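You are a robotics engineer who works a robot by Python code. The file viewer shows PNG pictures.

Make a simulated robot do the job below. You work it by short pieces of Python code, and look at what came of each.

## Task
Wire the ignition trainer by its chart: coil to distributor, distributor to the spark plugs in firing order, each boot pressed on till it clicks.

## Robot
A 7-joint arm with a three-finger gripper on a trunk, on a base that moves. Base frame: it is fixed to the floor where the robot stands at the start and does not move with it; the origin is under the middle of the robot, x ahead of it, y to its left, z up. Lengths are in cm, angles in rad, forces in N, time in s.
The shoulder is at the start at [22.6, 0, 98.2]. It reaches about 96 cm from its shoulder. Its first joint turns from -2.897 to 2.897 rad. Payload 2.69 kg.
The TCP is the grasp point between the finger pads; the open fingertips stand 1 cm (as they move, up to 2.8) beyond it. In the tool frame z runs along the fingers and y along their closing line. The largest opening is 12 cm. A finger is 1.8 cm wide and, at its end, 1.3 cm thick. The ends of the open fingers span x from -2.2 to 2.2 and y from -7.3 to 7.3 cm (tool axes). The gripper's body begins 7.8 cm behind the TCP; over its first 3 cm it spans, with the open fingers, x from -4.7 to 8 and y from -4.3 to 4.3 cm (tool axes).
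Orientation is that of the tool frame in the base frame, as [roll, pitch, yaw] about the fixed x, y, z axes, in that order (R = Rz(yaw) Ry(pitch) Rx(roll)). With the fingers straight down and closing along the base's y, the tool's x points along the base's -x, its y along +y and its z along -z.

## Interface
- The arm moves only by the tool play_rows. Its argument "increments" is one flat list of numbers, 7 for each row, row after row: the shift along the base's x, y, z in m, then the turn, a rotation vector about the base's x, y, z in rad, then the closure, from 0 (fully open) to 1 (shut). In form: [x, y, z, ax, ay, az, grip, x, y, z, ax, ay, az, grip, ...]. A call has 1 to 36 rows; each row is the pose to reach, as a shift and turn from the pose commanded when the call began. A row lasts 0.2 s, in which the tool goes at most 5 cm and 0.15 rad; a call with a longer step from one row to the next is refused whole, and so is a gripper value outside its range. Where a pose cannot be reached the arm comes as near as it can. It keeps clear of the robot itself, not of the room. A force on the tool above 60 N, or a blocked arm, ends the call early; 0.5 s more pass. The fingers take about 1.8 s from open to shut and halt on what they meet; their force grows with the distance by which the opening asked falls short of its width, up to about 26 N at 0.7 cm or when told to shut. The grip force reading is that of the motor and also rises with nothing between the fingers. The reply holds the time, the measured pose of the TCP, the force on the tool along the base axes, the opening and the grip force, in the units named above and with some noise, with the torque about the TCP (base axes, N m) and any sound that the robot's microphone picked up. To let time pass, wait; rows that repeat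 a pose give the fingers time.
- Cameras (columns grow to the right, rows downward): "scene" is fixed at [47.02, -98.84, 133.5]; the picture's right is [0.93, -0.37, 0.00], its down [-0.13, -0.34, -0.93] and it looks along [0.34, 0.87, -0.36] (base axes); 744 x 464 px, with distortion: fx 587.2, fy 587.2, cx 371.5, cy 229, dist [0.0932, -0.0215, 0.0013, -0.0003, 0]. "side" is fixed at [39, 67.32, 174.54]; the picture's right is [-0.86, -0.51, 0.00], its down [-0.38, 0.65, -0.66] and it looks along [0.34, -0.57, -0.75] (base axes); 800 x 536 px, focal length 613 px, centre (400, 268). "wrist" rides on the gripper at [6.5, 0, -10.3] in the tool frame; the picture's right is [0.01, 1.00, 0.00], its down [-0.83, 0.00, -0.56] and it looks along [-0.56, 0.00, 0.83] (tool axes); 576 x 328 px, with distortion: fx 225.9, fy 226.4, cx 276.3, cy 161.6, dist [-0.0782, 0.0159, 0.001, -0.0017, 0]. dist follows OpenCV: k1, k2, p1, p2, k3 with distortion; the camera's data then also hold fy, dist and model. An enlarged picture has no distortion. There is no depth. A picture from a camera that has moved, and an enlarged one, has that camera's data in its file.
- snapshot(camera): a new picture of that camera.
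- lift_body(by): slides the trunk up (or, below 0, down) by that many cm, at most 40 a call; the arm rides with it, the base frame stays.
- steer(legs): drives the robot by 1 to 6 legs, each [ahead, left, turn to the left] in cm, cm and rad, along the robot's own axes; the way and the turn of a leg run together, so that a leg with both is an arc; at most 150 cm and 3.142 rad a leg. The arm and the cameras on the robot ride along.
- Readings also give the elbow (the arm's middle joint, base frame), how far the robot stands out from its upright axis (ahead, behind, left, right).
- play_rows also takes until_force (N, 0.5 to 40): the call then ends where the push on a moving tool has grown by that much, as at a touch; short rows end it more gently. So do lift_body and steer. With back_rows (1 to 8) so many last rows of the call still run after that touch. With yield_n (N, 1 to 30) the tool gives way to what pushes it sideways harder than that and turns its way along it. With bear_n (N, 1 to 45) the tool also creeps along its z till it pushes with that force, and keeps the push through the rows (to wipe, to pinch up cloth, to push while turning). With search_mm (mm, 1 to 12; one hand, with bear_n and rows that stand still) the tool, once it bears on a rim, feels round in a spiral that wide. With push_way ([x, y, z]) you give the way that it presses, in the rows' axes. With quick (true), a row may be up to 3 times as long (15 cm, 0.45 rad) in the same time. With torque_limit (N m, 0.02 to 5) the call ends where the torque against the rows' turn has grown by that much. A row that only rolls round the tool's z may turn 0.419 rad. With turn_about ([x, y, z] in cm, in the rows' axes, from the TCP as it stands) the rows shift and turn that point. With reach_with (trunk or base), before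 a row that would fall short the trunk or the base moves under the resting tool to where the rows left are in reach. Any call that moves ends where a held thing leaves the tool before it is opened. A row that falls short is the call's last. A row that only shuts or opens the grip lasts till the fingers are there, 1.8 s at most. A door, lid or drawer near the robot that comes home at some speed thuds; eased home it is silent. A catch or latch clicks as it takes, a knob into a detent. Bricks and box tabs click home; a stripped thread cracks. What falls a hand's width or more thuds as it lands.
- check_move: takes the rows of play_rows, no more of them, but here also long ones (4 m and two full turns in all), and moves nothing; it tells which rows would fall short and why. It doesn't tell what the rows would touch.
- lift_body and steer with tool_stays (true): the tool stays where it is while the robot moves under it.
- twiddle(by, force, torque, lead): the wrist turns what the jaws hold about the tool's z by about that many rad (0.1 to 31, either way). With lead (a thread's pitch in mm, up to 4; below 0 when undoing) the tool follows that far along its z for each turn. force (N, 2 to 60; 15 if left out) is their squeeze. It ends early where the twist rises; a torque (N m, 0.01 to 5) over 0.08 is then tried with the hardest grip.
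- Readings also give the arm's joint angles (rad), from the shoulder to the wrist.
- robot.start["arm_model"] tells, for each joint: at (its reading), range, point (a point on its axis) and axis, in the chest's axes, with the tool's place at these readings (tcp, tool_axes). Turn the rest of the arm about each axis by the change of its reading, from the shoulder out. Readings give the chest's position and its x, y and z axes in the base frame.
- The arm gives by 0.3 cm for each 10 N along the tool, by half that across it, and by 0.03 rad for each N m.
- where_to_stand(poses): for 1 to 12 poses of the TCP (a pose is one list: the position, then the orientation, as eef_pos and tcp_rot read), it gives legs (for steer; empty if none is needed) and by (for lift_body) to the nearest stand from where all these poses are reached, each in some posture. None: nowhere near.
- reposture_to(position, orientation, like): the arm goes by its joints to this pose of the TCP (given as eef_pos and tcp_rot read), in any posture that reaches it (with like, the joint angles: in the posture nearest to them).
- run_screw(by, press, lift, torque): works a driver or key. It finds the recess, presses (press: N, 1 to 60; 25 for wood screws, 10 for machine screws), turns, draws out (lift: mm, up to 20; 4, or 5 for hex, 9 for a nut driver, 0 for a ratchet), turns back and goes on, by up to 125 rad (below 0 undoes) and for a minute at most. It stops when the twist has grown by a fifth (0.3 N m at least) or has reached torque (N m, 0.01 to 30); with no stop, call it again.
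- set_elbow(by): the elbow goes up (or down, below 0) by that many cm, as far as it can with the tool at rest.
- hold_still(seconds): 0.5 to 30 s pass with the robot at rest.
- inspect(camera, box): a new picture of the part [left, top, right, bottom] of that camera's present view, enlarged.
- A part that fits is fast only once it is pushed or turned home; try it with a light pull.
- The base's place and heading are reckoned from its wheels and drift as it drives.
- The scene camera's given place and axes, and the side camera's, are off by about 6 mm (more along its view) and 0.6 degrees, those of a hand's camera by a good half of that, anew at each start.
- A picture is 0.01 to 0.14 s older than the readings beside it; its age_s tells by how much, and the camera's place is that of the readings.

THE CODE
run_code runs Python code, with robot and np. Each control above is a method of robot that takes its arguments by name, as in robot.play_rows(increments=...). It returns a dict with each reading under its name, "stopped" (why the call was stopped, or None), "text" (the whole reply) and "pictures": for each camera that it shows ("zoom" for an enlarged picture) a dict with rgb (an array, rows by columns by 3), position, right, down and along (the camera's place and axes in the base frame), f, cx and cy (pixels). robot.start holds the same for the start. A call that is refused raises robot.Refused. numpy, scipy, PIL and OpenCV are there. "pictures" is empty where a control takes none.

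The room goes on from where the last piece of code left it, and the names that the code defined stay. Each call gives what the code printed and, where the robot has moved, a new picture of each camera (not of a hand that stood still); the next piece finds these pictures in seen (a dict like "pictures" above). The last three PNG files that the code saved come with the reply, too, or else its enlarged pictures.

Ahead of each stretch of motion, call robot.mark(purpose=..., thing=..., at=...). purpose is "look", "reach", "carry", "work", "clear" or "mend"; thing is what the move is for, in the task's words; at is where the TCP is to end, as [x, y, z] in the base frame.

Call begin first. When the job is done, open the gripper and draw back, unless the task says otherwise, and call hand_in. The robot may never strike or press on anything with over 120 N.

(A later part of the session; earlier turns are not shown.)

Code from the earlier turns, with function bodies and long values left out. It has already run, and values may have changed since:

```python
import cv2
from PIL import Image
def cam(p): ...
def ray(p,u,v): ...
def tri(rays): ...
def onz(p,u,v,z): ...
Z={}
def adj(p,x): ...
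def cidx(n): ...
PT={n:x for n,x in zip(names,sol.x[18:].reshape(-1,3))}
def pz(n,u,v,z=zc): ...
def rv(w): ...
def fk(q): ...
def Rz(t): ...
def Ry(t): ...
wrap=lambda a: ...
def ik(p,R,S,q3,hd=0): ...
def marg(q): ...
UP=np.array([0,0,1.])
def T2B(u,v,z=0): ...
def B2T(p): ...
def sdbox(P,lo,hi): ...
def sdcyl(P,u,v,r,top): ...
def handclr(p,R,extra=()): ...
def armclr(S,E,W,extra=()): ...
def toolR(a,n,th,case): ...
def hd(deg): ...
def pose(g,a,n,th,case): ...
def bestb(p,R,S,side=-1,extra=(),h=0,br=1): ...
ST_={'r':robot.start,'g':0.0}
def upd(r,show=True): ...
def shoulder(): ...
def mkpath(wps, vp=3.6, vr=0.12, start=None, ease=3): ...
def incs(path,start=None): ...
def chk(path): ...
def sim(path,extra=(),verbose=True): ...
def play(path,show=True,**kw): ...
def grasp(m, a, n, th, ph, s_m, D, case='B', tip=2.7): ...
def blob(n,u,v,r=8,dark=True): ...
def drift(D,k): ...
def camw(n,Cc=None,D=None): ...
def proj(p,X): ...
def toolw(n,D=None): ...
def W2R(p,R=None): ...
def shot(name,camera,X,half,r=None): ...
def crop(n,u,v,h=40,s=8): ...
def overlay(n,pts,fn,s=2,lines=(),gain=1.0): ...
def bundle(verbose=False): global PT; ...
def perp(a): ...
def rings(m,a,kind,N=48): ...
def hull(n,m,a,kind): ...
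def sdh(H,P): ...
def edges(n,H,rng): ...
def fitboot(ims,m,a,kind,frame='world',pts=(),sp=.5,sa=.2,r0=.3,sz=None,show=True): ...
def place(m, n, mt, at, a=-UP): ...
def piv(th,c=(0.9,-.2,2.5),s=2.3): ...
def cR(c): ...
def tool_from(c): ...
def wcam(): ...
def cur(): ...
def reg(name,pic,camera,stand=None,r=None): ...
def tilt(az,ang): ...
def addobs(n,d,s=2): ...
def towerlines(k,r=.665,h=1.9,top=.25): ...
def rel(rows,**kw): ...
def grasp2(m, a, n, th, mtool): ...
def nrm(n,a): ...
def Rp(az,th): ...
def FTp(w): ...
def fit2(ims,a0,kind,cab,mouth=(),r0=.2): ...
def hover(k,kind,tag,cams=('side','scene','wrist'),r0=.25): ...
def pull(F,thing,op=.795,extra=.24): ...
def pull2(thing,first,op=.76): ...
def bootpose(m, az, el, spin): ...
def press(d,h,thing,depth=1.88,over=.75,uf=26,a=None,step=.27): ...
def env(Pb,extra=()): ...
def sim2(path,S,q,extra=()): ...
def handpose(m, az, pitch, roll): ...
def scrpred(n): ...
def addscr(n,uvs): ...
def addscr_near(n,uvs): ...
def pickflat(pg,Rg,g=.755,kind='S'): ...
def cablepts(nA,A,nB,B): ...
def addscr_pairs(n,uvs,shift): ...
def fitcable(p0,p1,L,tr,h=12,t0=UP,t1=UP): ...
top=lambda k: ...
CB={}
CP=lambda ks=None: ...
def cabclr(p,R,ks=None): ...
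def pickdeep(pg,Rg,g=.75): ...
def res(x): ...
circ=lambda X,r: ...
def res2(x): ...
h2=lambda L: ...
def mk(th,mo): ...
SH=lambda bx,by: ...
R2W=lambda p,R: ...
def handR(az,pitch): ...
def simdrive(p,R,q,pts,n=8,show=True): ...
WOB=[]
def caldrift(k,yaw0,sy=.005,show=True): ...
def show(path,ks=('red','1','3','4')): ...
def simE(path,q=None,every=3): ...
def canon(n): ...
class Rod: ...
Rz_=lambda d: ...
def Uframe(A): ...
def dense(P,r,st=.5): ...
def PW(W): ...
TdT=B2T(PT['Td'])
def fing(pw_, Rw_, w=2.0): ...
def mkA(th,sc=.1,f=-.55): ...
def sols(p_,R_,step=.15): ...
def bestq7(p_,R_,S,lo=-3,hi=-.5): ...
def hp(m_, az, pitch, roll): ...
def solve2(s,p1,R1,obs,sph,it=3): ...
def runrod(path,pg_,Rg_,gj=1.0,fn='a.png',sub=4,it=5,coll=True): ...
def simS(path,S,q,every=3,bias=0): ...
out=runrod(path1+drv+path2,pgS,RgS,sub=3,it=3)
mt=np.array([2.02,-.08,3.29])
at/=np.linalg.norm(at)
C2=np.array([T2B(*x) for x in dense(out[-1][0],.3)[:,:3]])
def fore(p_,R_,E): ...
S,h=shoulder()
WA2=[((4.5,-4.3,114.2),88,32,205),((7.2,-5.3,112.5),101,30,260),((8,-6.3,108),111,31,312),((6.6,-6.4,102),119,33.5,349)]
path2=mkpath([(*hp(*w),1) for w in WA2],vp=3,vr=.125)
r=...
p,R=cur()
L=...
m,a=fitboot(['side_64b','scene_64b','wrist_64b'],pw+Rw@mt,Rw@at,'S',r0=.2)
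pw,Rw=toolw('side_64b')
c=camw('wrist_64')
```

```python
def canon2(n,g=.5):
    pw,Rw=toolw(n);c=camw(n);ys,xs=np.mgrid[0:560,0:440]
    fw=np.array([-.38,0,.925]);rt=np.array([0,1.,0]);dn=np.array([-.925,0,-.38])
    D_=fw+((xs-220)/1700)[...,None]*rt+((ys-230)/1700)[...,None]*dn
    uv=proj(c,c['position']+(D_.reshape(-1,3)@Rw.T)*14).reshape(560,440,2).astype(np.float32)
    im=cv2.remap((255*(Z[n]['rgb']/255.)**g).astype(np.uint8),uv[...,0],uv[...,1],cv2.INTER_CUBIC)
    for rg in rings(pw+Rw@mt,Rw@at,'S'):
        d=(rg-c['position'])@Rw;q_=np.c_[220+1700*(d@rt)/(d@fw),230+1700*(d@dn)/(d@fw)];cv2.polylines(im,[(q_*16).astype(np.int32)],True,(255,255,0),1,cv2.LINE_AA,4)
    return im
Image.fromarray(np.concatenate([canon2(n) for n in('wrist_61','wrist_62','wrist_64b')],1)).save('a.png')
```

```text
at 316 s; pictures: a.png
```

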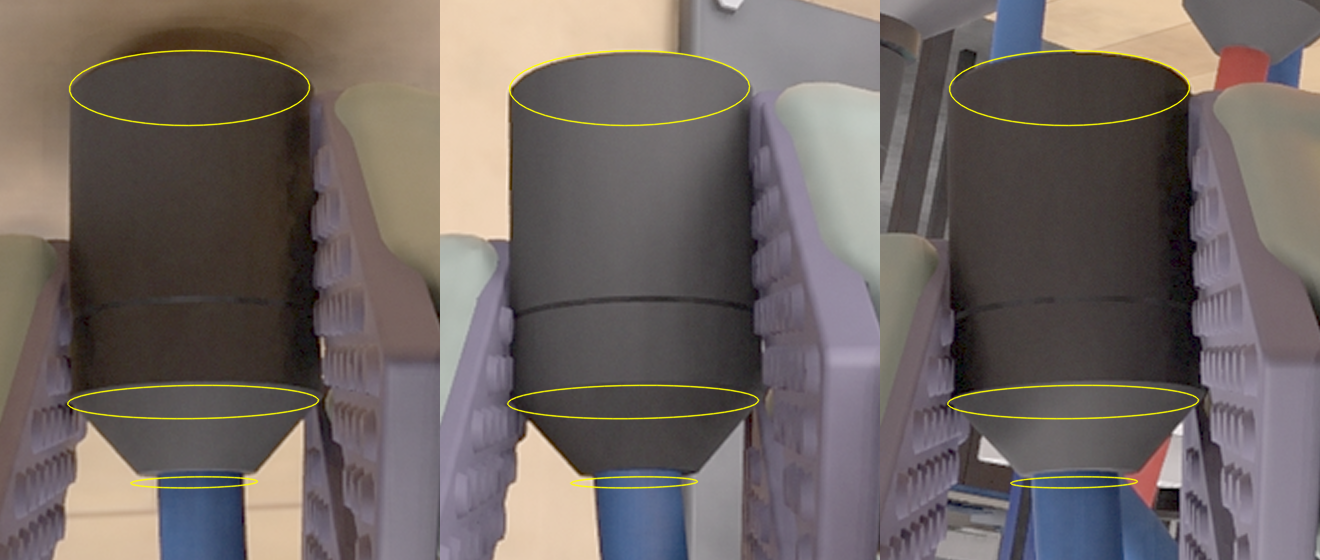

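```python
ph_,Rh_=place(PT['Td']+UP*.75,hd(124),mt,at)
path=mkpath([(*hp((4.4,-4.8,98),123,35,358),1),(ph_,Rh_,1)],vp=1.5,vr=.06);q=simS(path,shoulder()[0],np.array(ST_['r']['joint angles']));show(path);print(chk(path))
robot.mark(purpose='carry',thing='short boot of the plug 2 lead to the last tower',at=[float(x) for x in ph_])
r=play(path+[path[-1]])
X=PT['Td']+UP*1.2
for c_,h_ in(('side',66),('scene',62),('wrist',75)):shot(c_+'_65',c_,X,h_)
pw,Rw=toolw('side_65');m=pw+Rw@mt;a=Rw@at;print((m-PT['Td']).round(2),a.round(3))
L=towerlines('Td',.69)+rings(m,a,'S')
for c_,f_ in(('side','a.png'),('scene','b.png'),('wrist','c.png')):overlay(c_+'_65',[PT['Td']],f_,lines=L,gain=1.3)
```

```text
[[  0.57   2.08  -2.02   1.03   0.03   1.83   1.12   0.08  71.36 -23.11 118.89   9.8 ]
 [  0.59   2.06  -2.     1.12  -0.03   1.78   1.19   0.1   71.29 -23.86 118.29   8.2 ]
 [  0.64   2.05  -1.92   1.28  -0.09   1.68   1.3    0.12  70.7  -25.12 118.     7.5 ]
 [  0.65   2.03  -1.87   1.31  -0.13   1.66   1.35   0.14  70.63 -25.71 117.45   7.6 ]]
  min margin 0.08 min clr 7.5
[2.1, 2.3, 2.6, 2.1, 1.6, 1.0, 0.5, 0.1, 0.0]
[(5.2, 'ch'), (5.0, 'ch'), (4.8, 'ch'), (4.7, 'b1'), (4.0, 'b1'), (3.6, 'b1'), (3.7, 'b1'), (3.9, 'b1'), (4.0, 'b1')]
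['every row is in reach']
{'clock': 318.5, 'stopped': None, 'eef_pos': [90.25, 3.69, 100.25], 'tcp_rot': [3.122, 0.952, -0.854], 'ft_force': [0.3, 0.5, 0.6], 'moment': [0.02, 0.01, 0.02], 'width': 1.94, 'finger_force': 26.1, 'joint angles': [0.684, 1.922, -1.723, 1.307, -0.253, 1.684, 1.445], 'elbow': [71.17, -27.13, 114.45]}
  >> ["joints allow a turn about the tool's z of: [1.745, -4.887]"]
[ 0.1  -0.02  0.73] [-0.001  0.003 -1.   ]
at 318 s; pictures: scene, wrist, side, a.png, b.png, c.png
```

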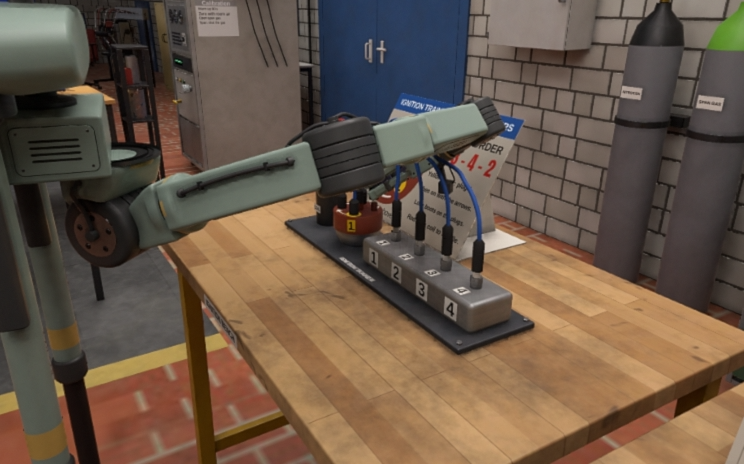

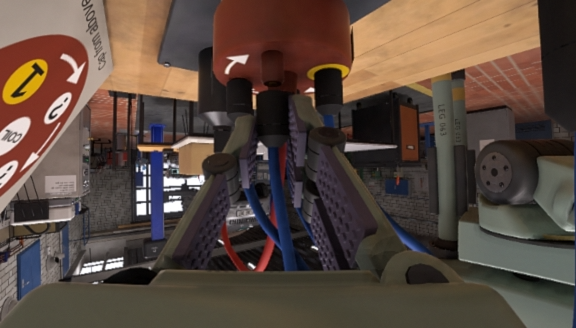

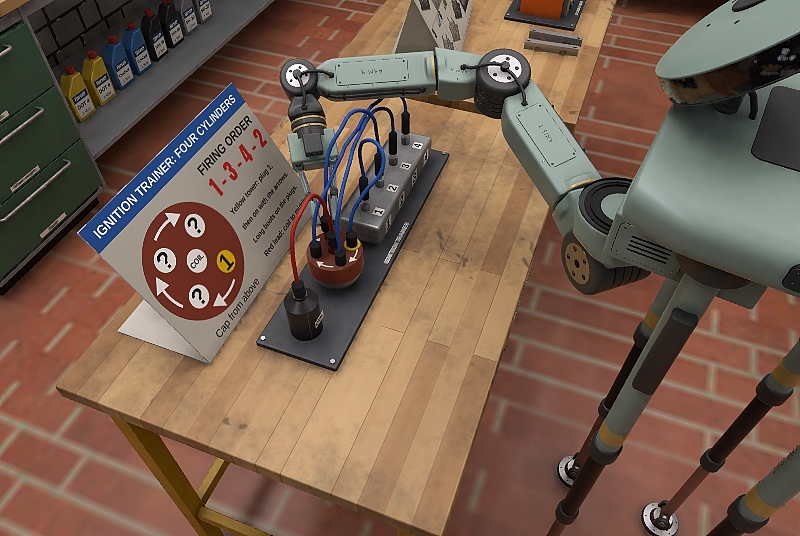

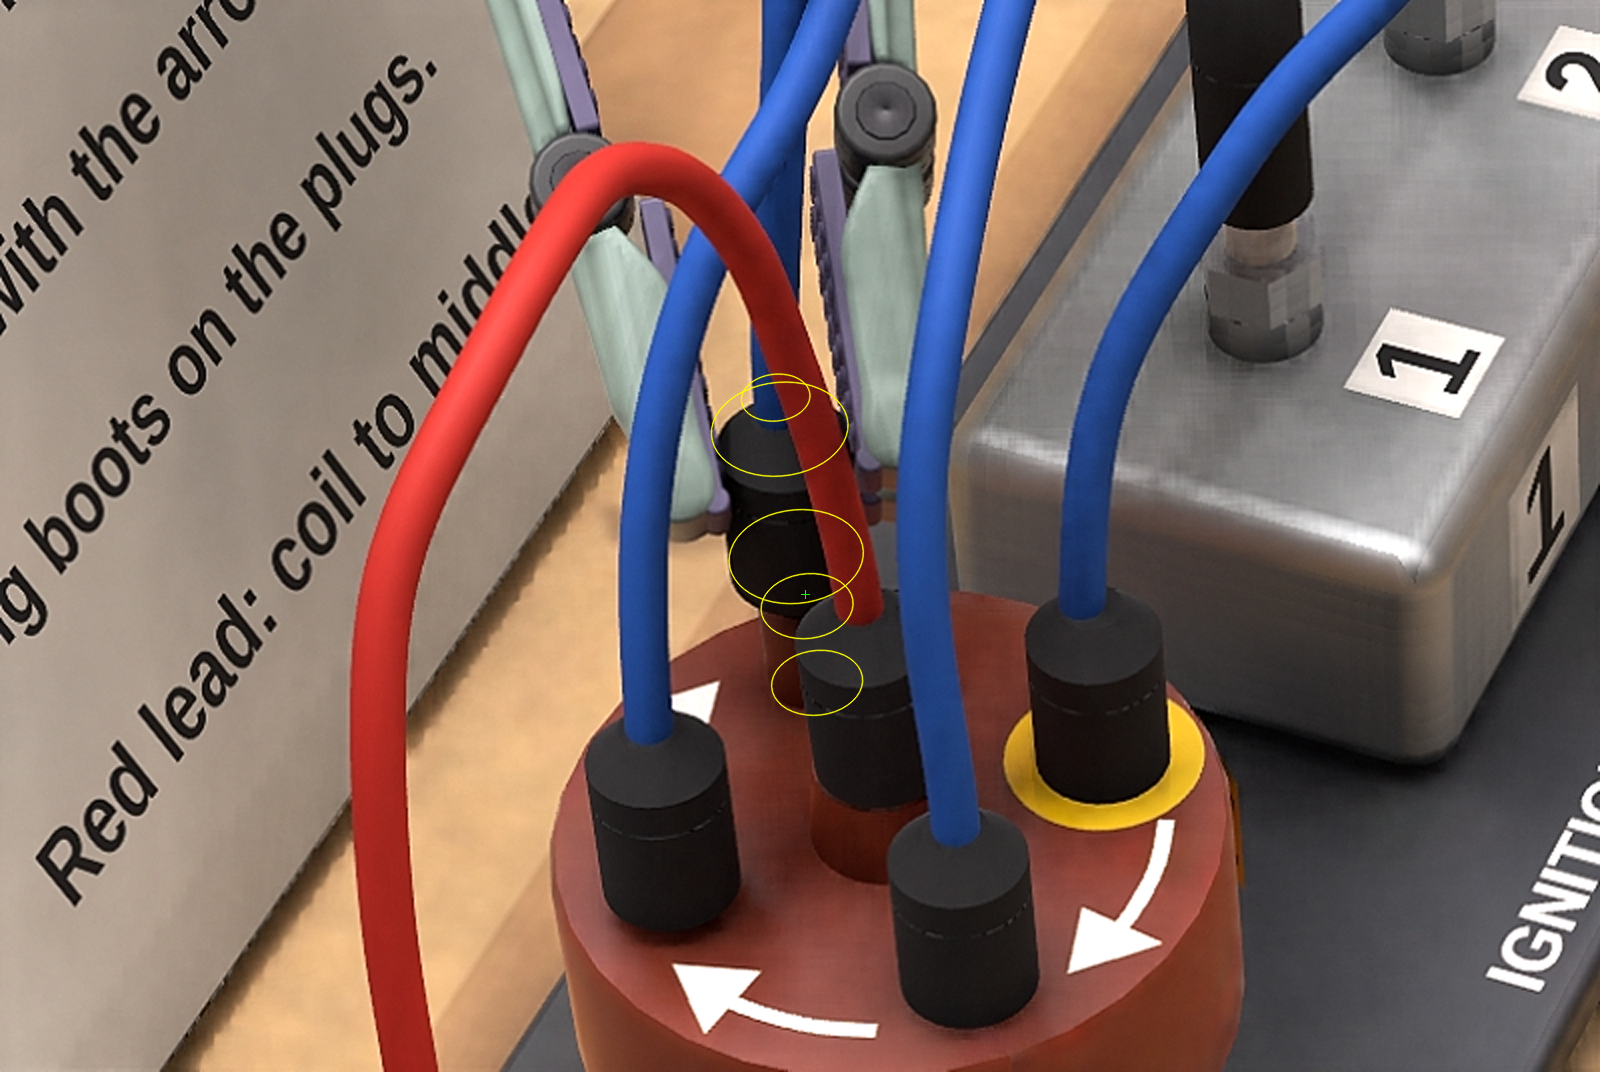

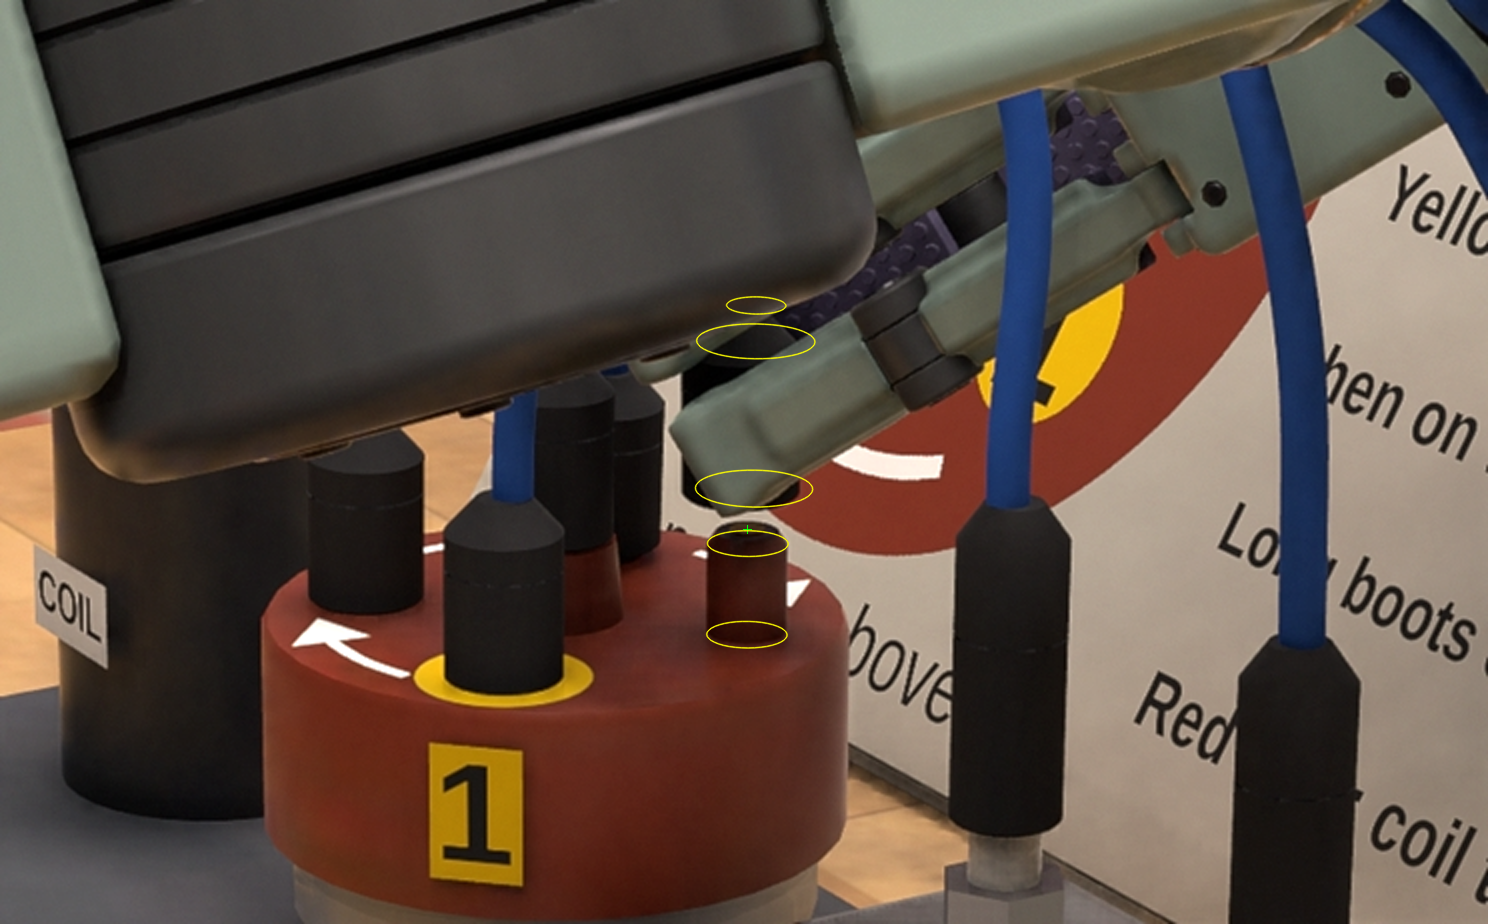

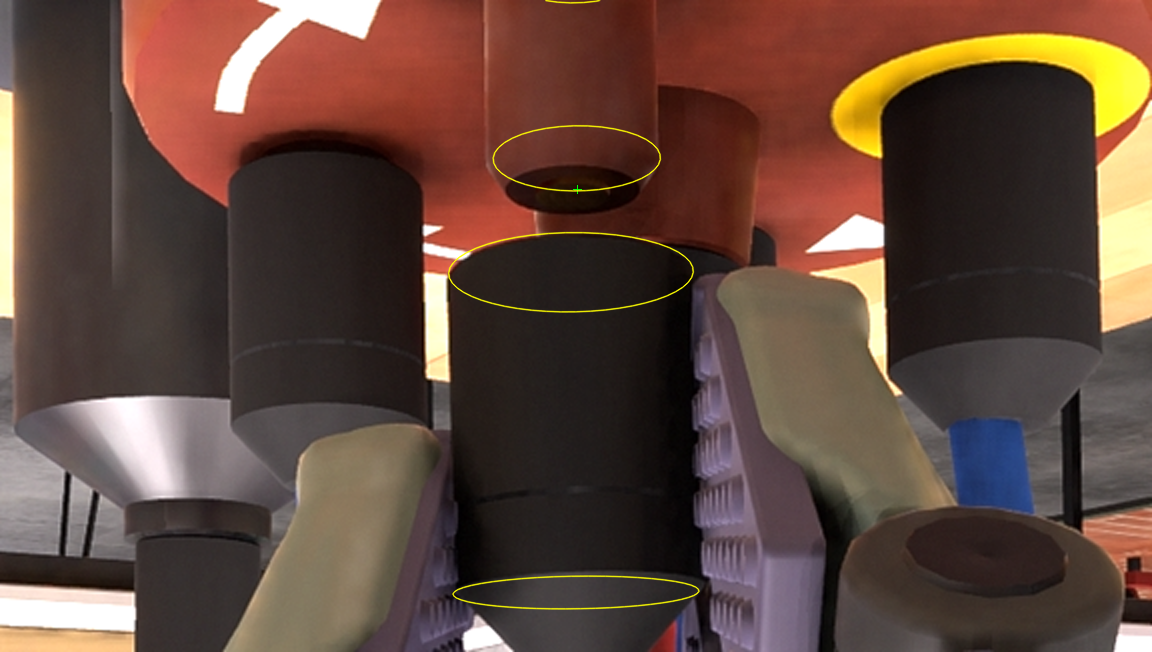

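```python
r=press([.08,-.09,0],.73,'short boot of the plug 2 lead onto the last tower',1.87,over=1.3,uf=18);print('snap' in r['text'])
X=PT['Td']
for c_,h_ in(('side',66),('scene',62),('wrist',85)):shot(c_+'_66',c_,X,h_)
L=[]
for k in('T1','Td','Tc','Tb','Tm'):L+=rings(PT[k]-UP*1.87,-UP,'S')[:2]
for c_,f_ in(('side','a.png'),('scene','b.png'),('wrist','c.png')):overlay(c_+'_66',[],f_,gain=1.4)
```

```text
{'clock': 321.9, 'stopped': "stopped in row 15: the force on the tool changed by as much as was asked; the commanded pose now lies on the row's line, as far along as the tool got", 'eef_pos': [90.41, 3.53, 97.69], 'tcp_rot': [3.12, 0.953, -0.861], 'ft_force': [-0.3, 0.9, 2.9], 'moment': [0.02, 0.02, 0.01], 'width': 1.94, 'finger_force': 26.5, 'joint angles': [0.691, 1.89, -1.742, 1.328, -0.281, 1.651, 1.428], 'elbow': [71.39, -27.49, 113.38]}
  >> ["joints allow a turn about the tool's z of: [1.745, -4.887]", 'heard: snap', "stopped in row 15: the force on the tool changed by as much as was asked; the commanded pose now lies on the row's line, as far along as the tool got"]
sank 2.56 of 2.6
True
at 322 s; pictures: scene, wrist, side, a.png, b.png, c.png
```

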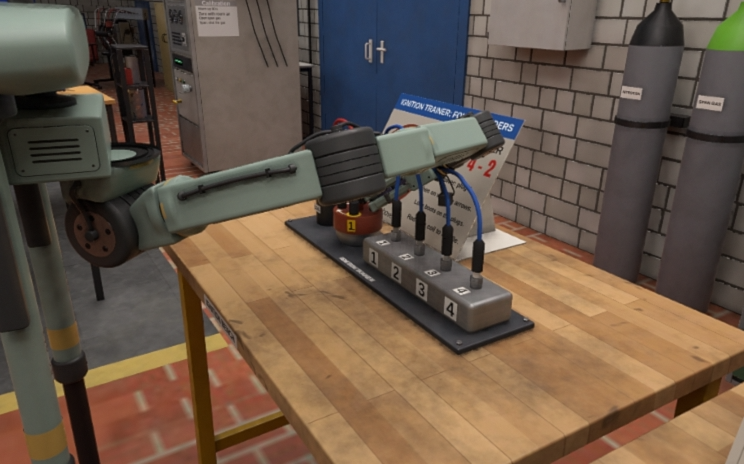

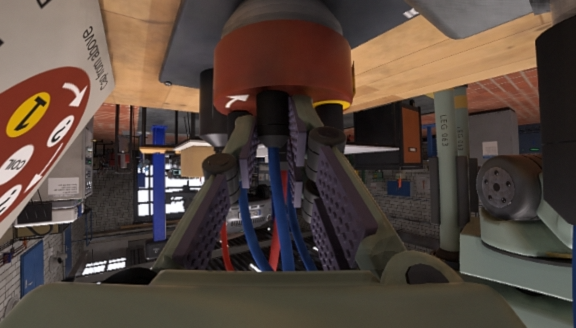

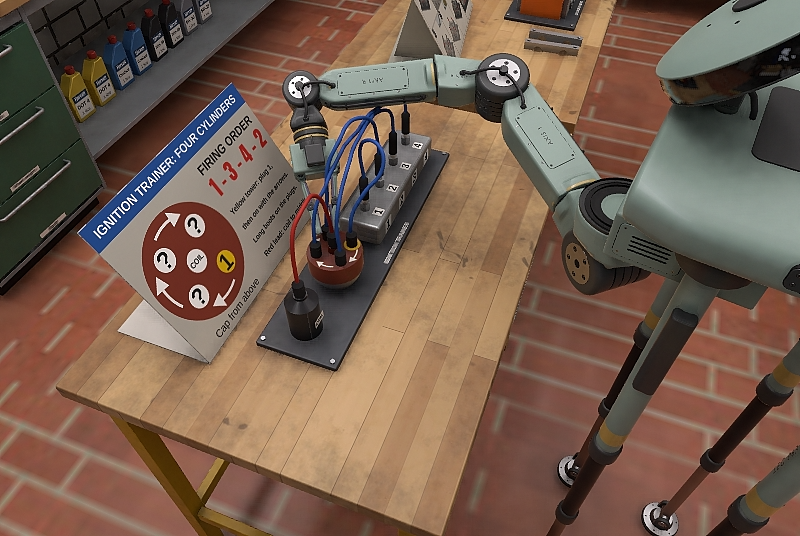

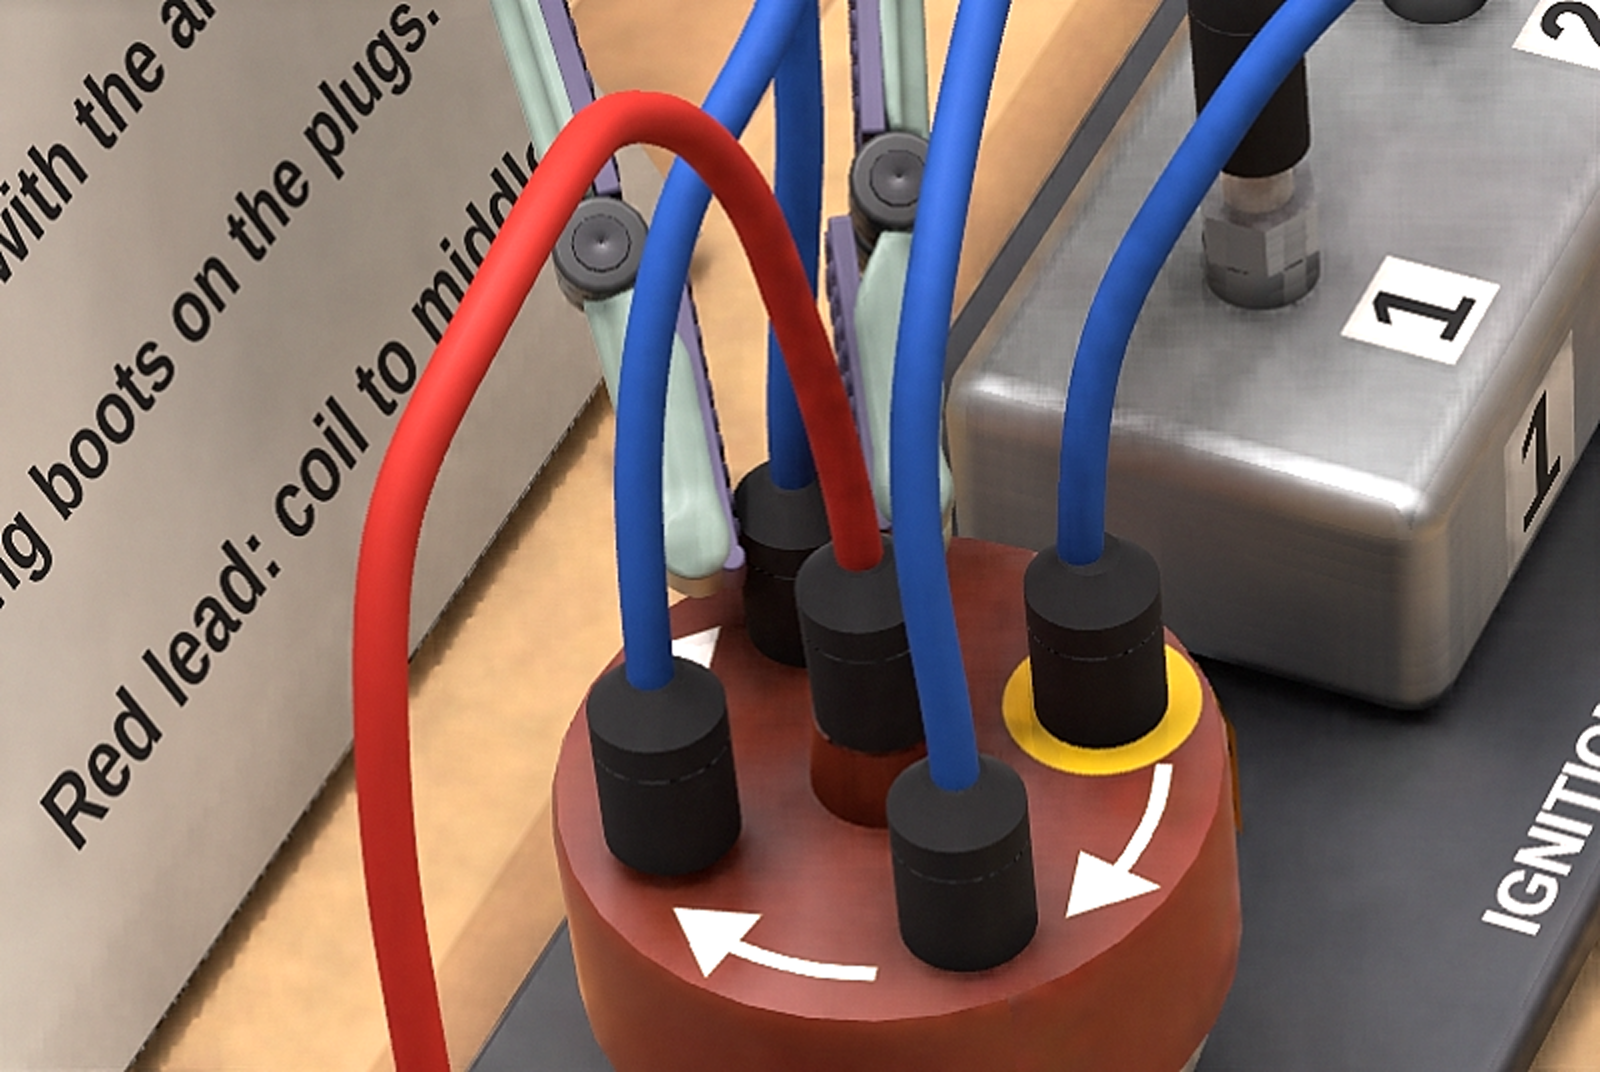

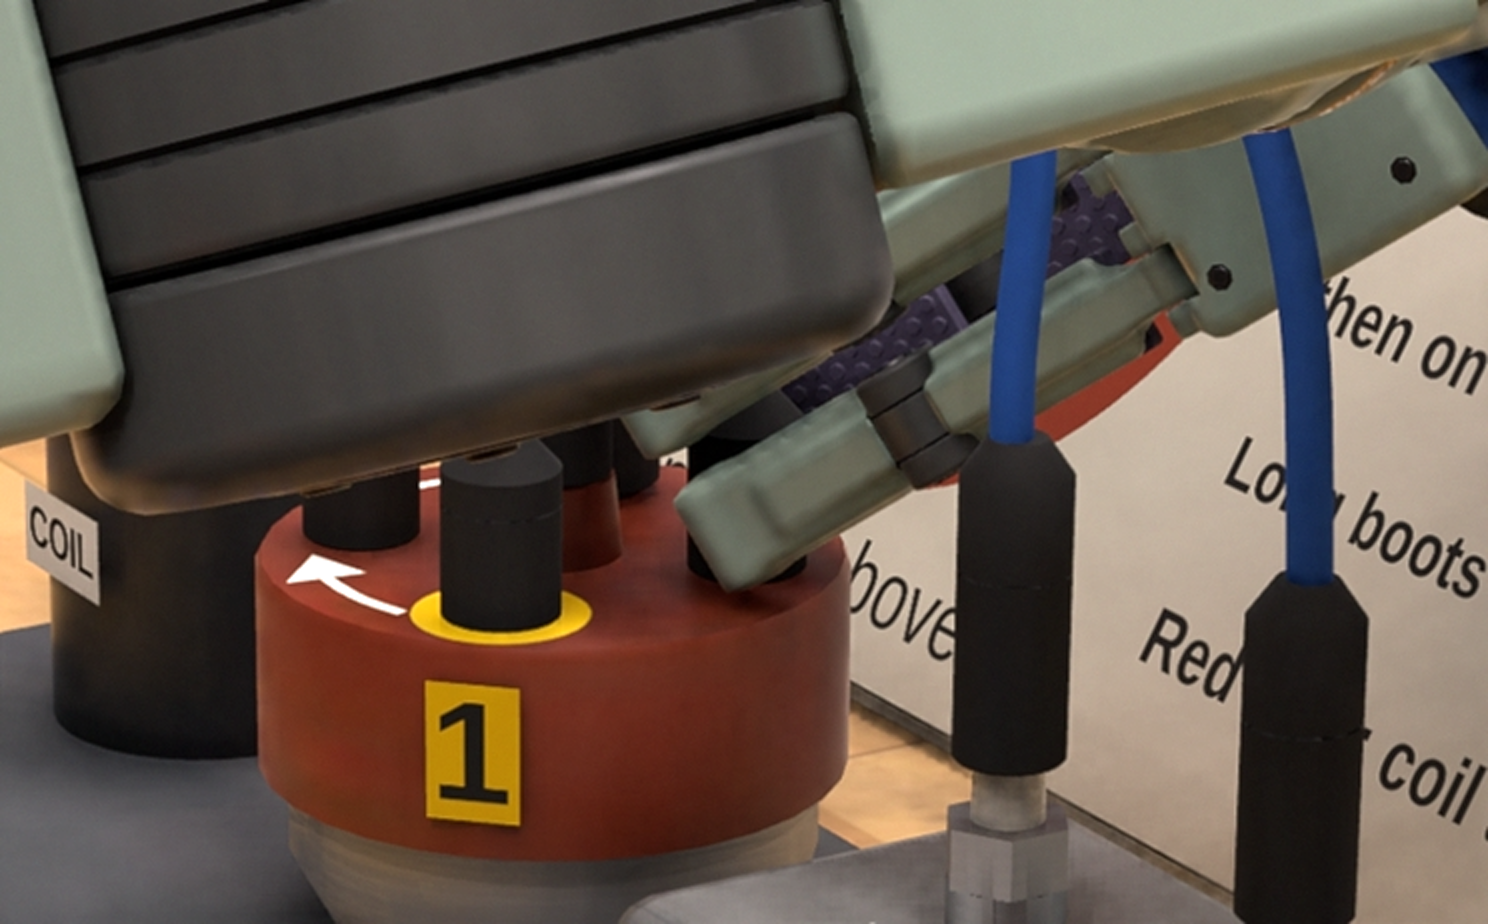

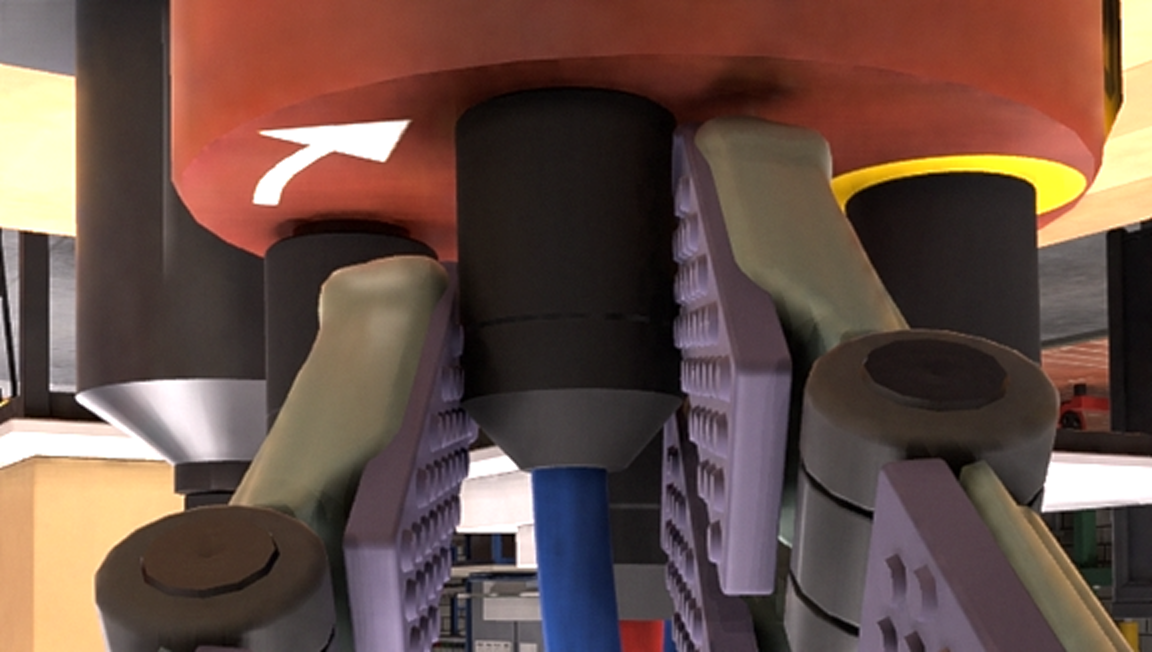

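```python
shot('wrist_66z','wrist',PT['Td']-UP*1.5,50)
p,R=cur();robot.mark(purpose='work',thing='light pull on the short boot of the plug 2 lead',at=[float(x) for x in p])
r=rel([((0,0,.25),1)]+[((0,0,.42),1)]*3);print(r['text'].split('\n')[-3:])
shot('wrist_67z','wrist',PT['Td']-UP*1.5,50)
Image.fromarray(np.concatenate([(255*(Z[n]['rgb']/255.)**.6).astype(np.uint8) for n in('wrist_66z','wrist_67z')],0)).resize((1152,1312),Image.BICUBIC).save('a.png')
```

```text
{'clock': 322.8, 'stopped': None, 'eef_pos': [90.4, 3.54, 97.71], 'tcp_rot': [3.119, 0.946, -0.864], 'ft_force': [2.1, -1.0, -9.6], 'moment': [-0.1, -0.11, -0.01], 'width': 1.94, 'finger_force': 26.3, 'joint angles': [0.693, 1.894, -1.74, 1.335, -0.284, 1.648, 1.429], 'elbow': [70.76, -27.62, 113.17]}
  >> ['mean force: [1.95, -0.57, -8.54]', "joints allow a turn about the tool's z of: [1.745, -4.887]"]
['stands out: [88.7, 30.6, 30.6, 30.6]', 'chest position: [32.93, -7.56, 102.41]', 'chest axes: [[0.9998, -0.0187, -0.0008], [0.0187, 0.9998, -0.0001], [0.0008, 0.0001, 1.0]]']
at 323 s; pictures: scene, wrist, side, a.png
```

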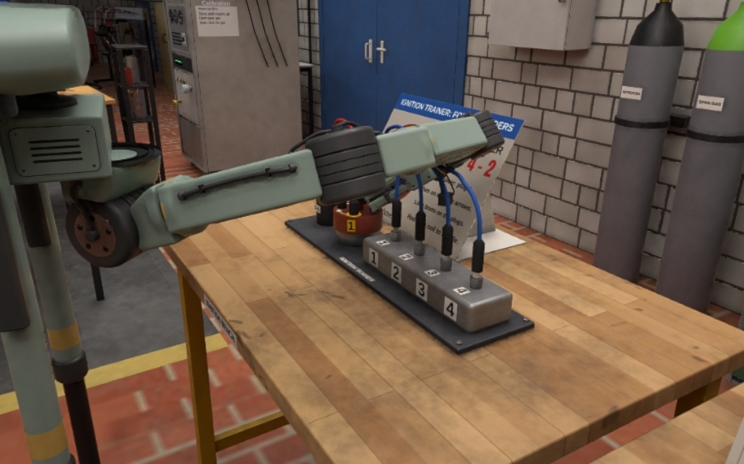

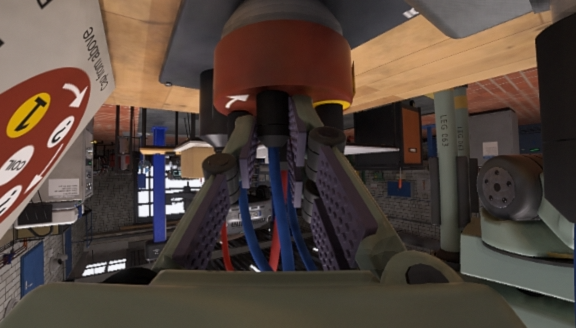

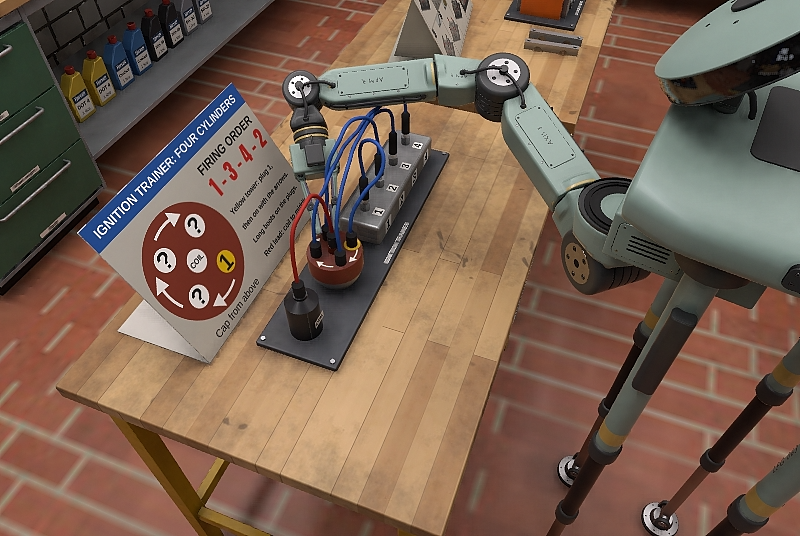

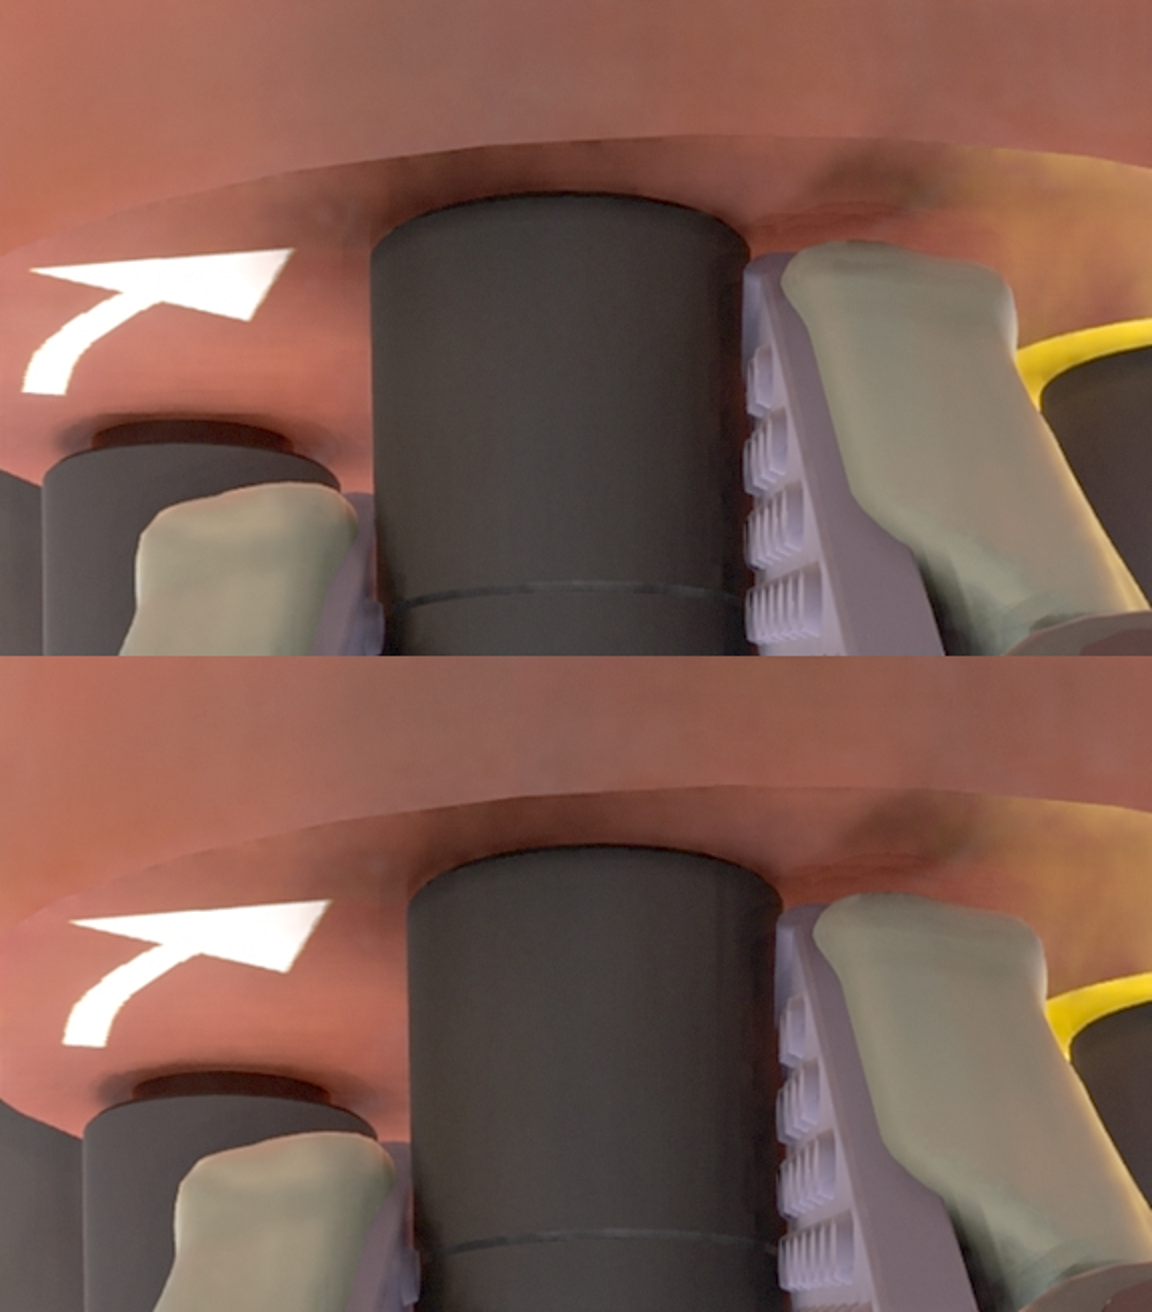

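```python
p,R=cur();robot.mark(purpose='clear',thing='short boot of the plug 2 lead',at=[float(x) for x in p-R[:,2]*5])
r=rel([((0,0,-.3),1),((0,0,-.3),.77),((0,0,-.3),.77)])
shot('wrist_68','wrist',PT['Tm']-UP*2,80)
shot('side_68c','side',PT['coil']-UP*1,45);shot('side_68d','side',T2B(0,0,95),45)
overlay('wrist_68',[],'a.png',gain=1.5)
Image.fromarray(np.concatenate([(255*(Z[n]['rgb']/255.)**.6).astype(np.uint8) for n in('side_68c','side_68d')],1)).save('b.png')
```

```text
{'clock': 323.7, 'stopped': None, 'eef_pos': [90.28, 3.57, 97.86], 'tcp_rot': [3.119, 0.946, -0.862], 'ft_force': [0.1, -0.6, 0.6], 'moment': [0.0, 0.02, 0.0], 'width': 2.76, 'finger_force': 0.0, 'joint angles': [0.693, 1.894, -1.74, 1.335, -0.284, 1.648, 1.431], 'elbow': [70.86, -27.81, 113.07]}
  >> ['mean force: [-0.04, 0.15, 0.39]', "joints allow a turn about the tool's z of: [1.745, -4.887]"]
at 324 s; pictures: scene, wrist, side, a.png, b.png
```

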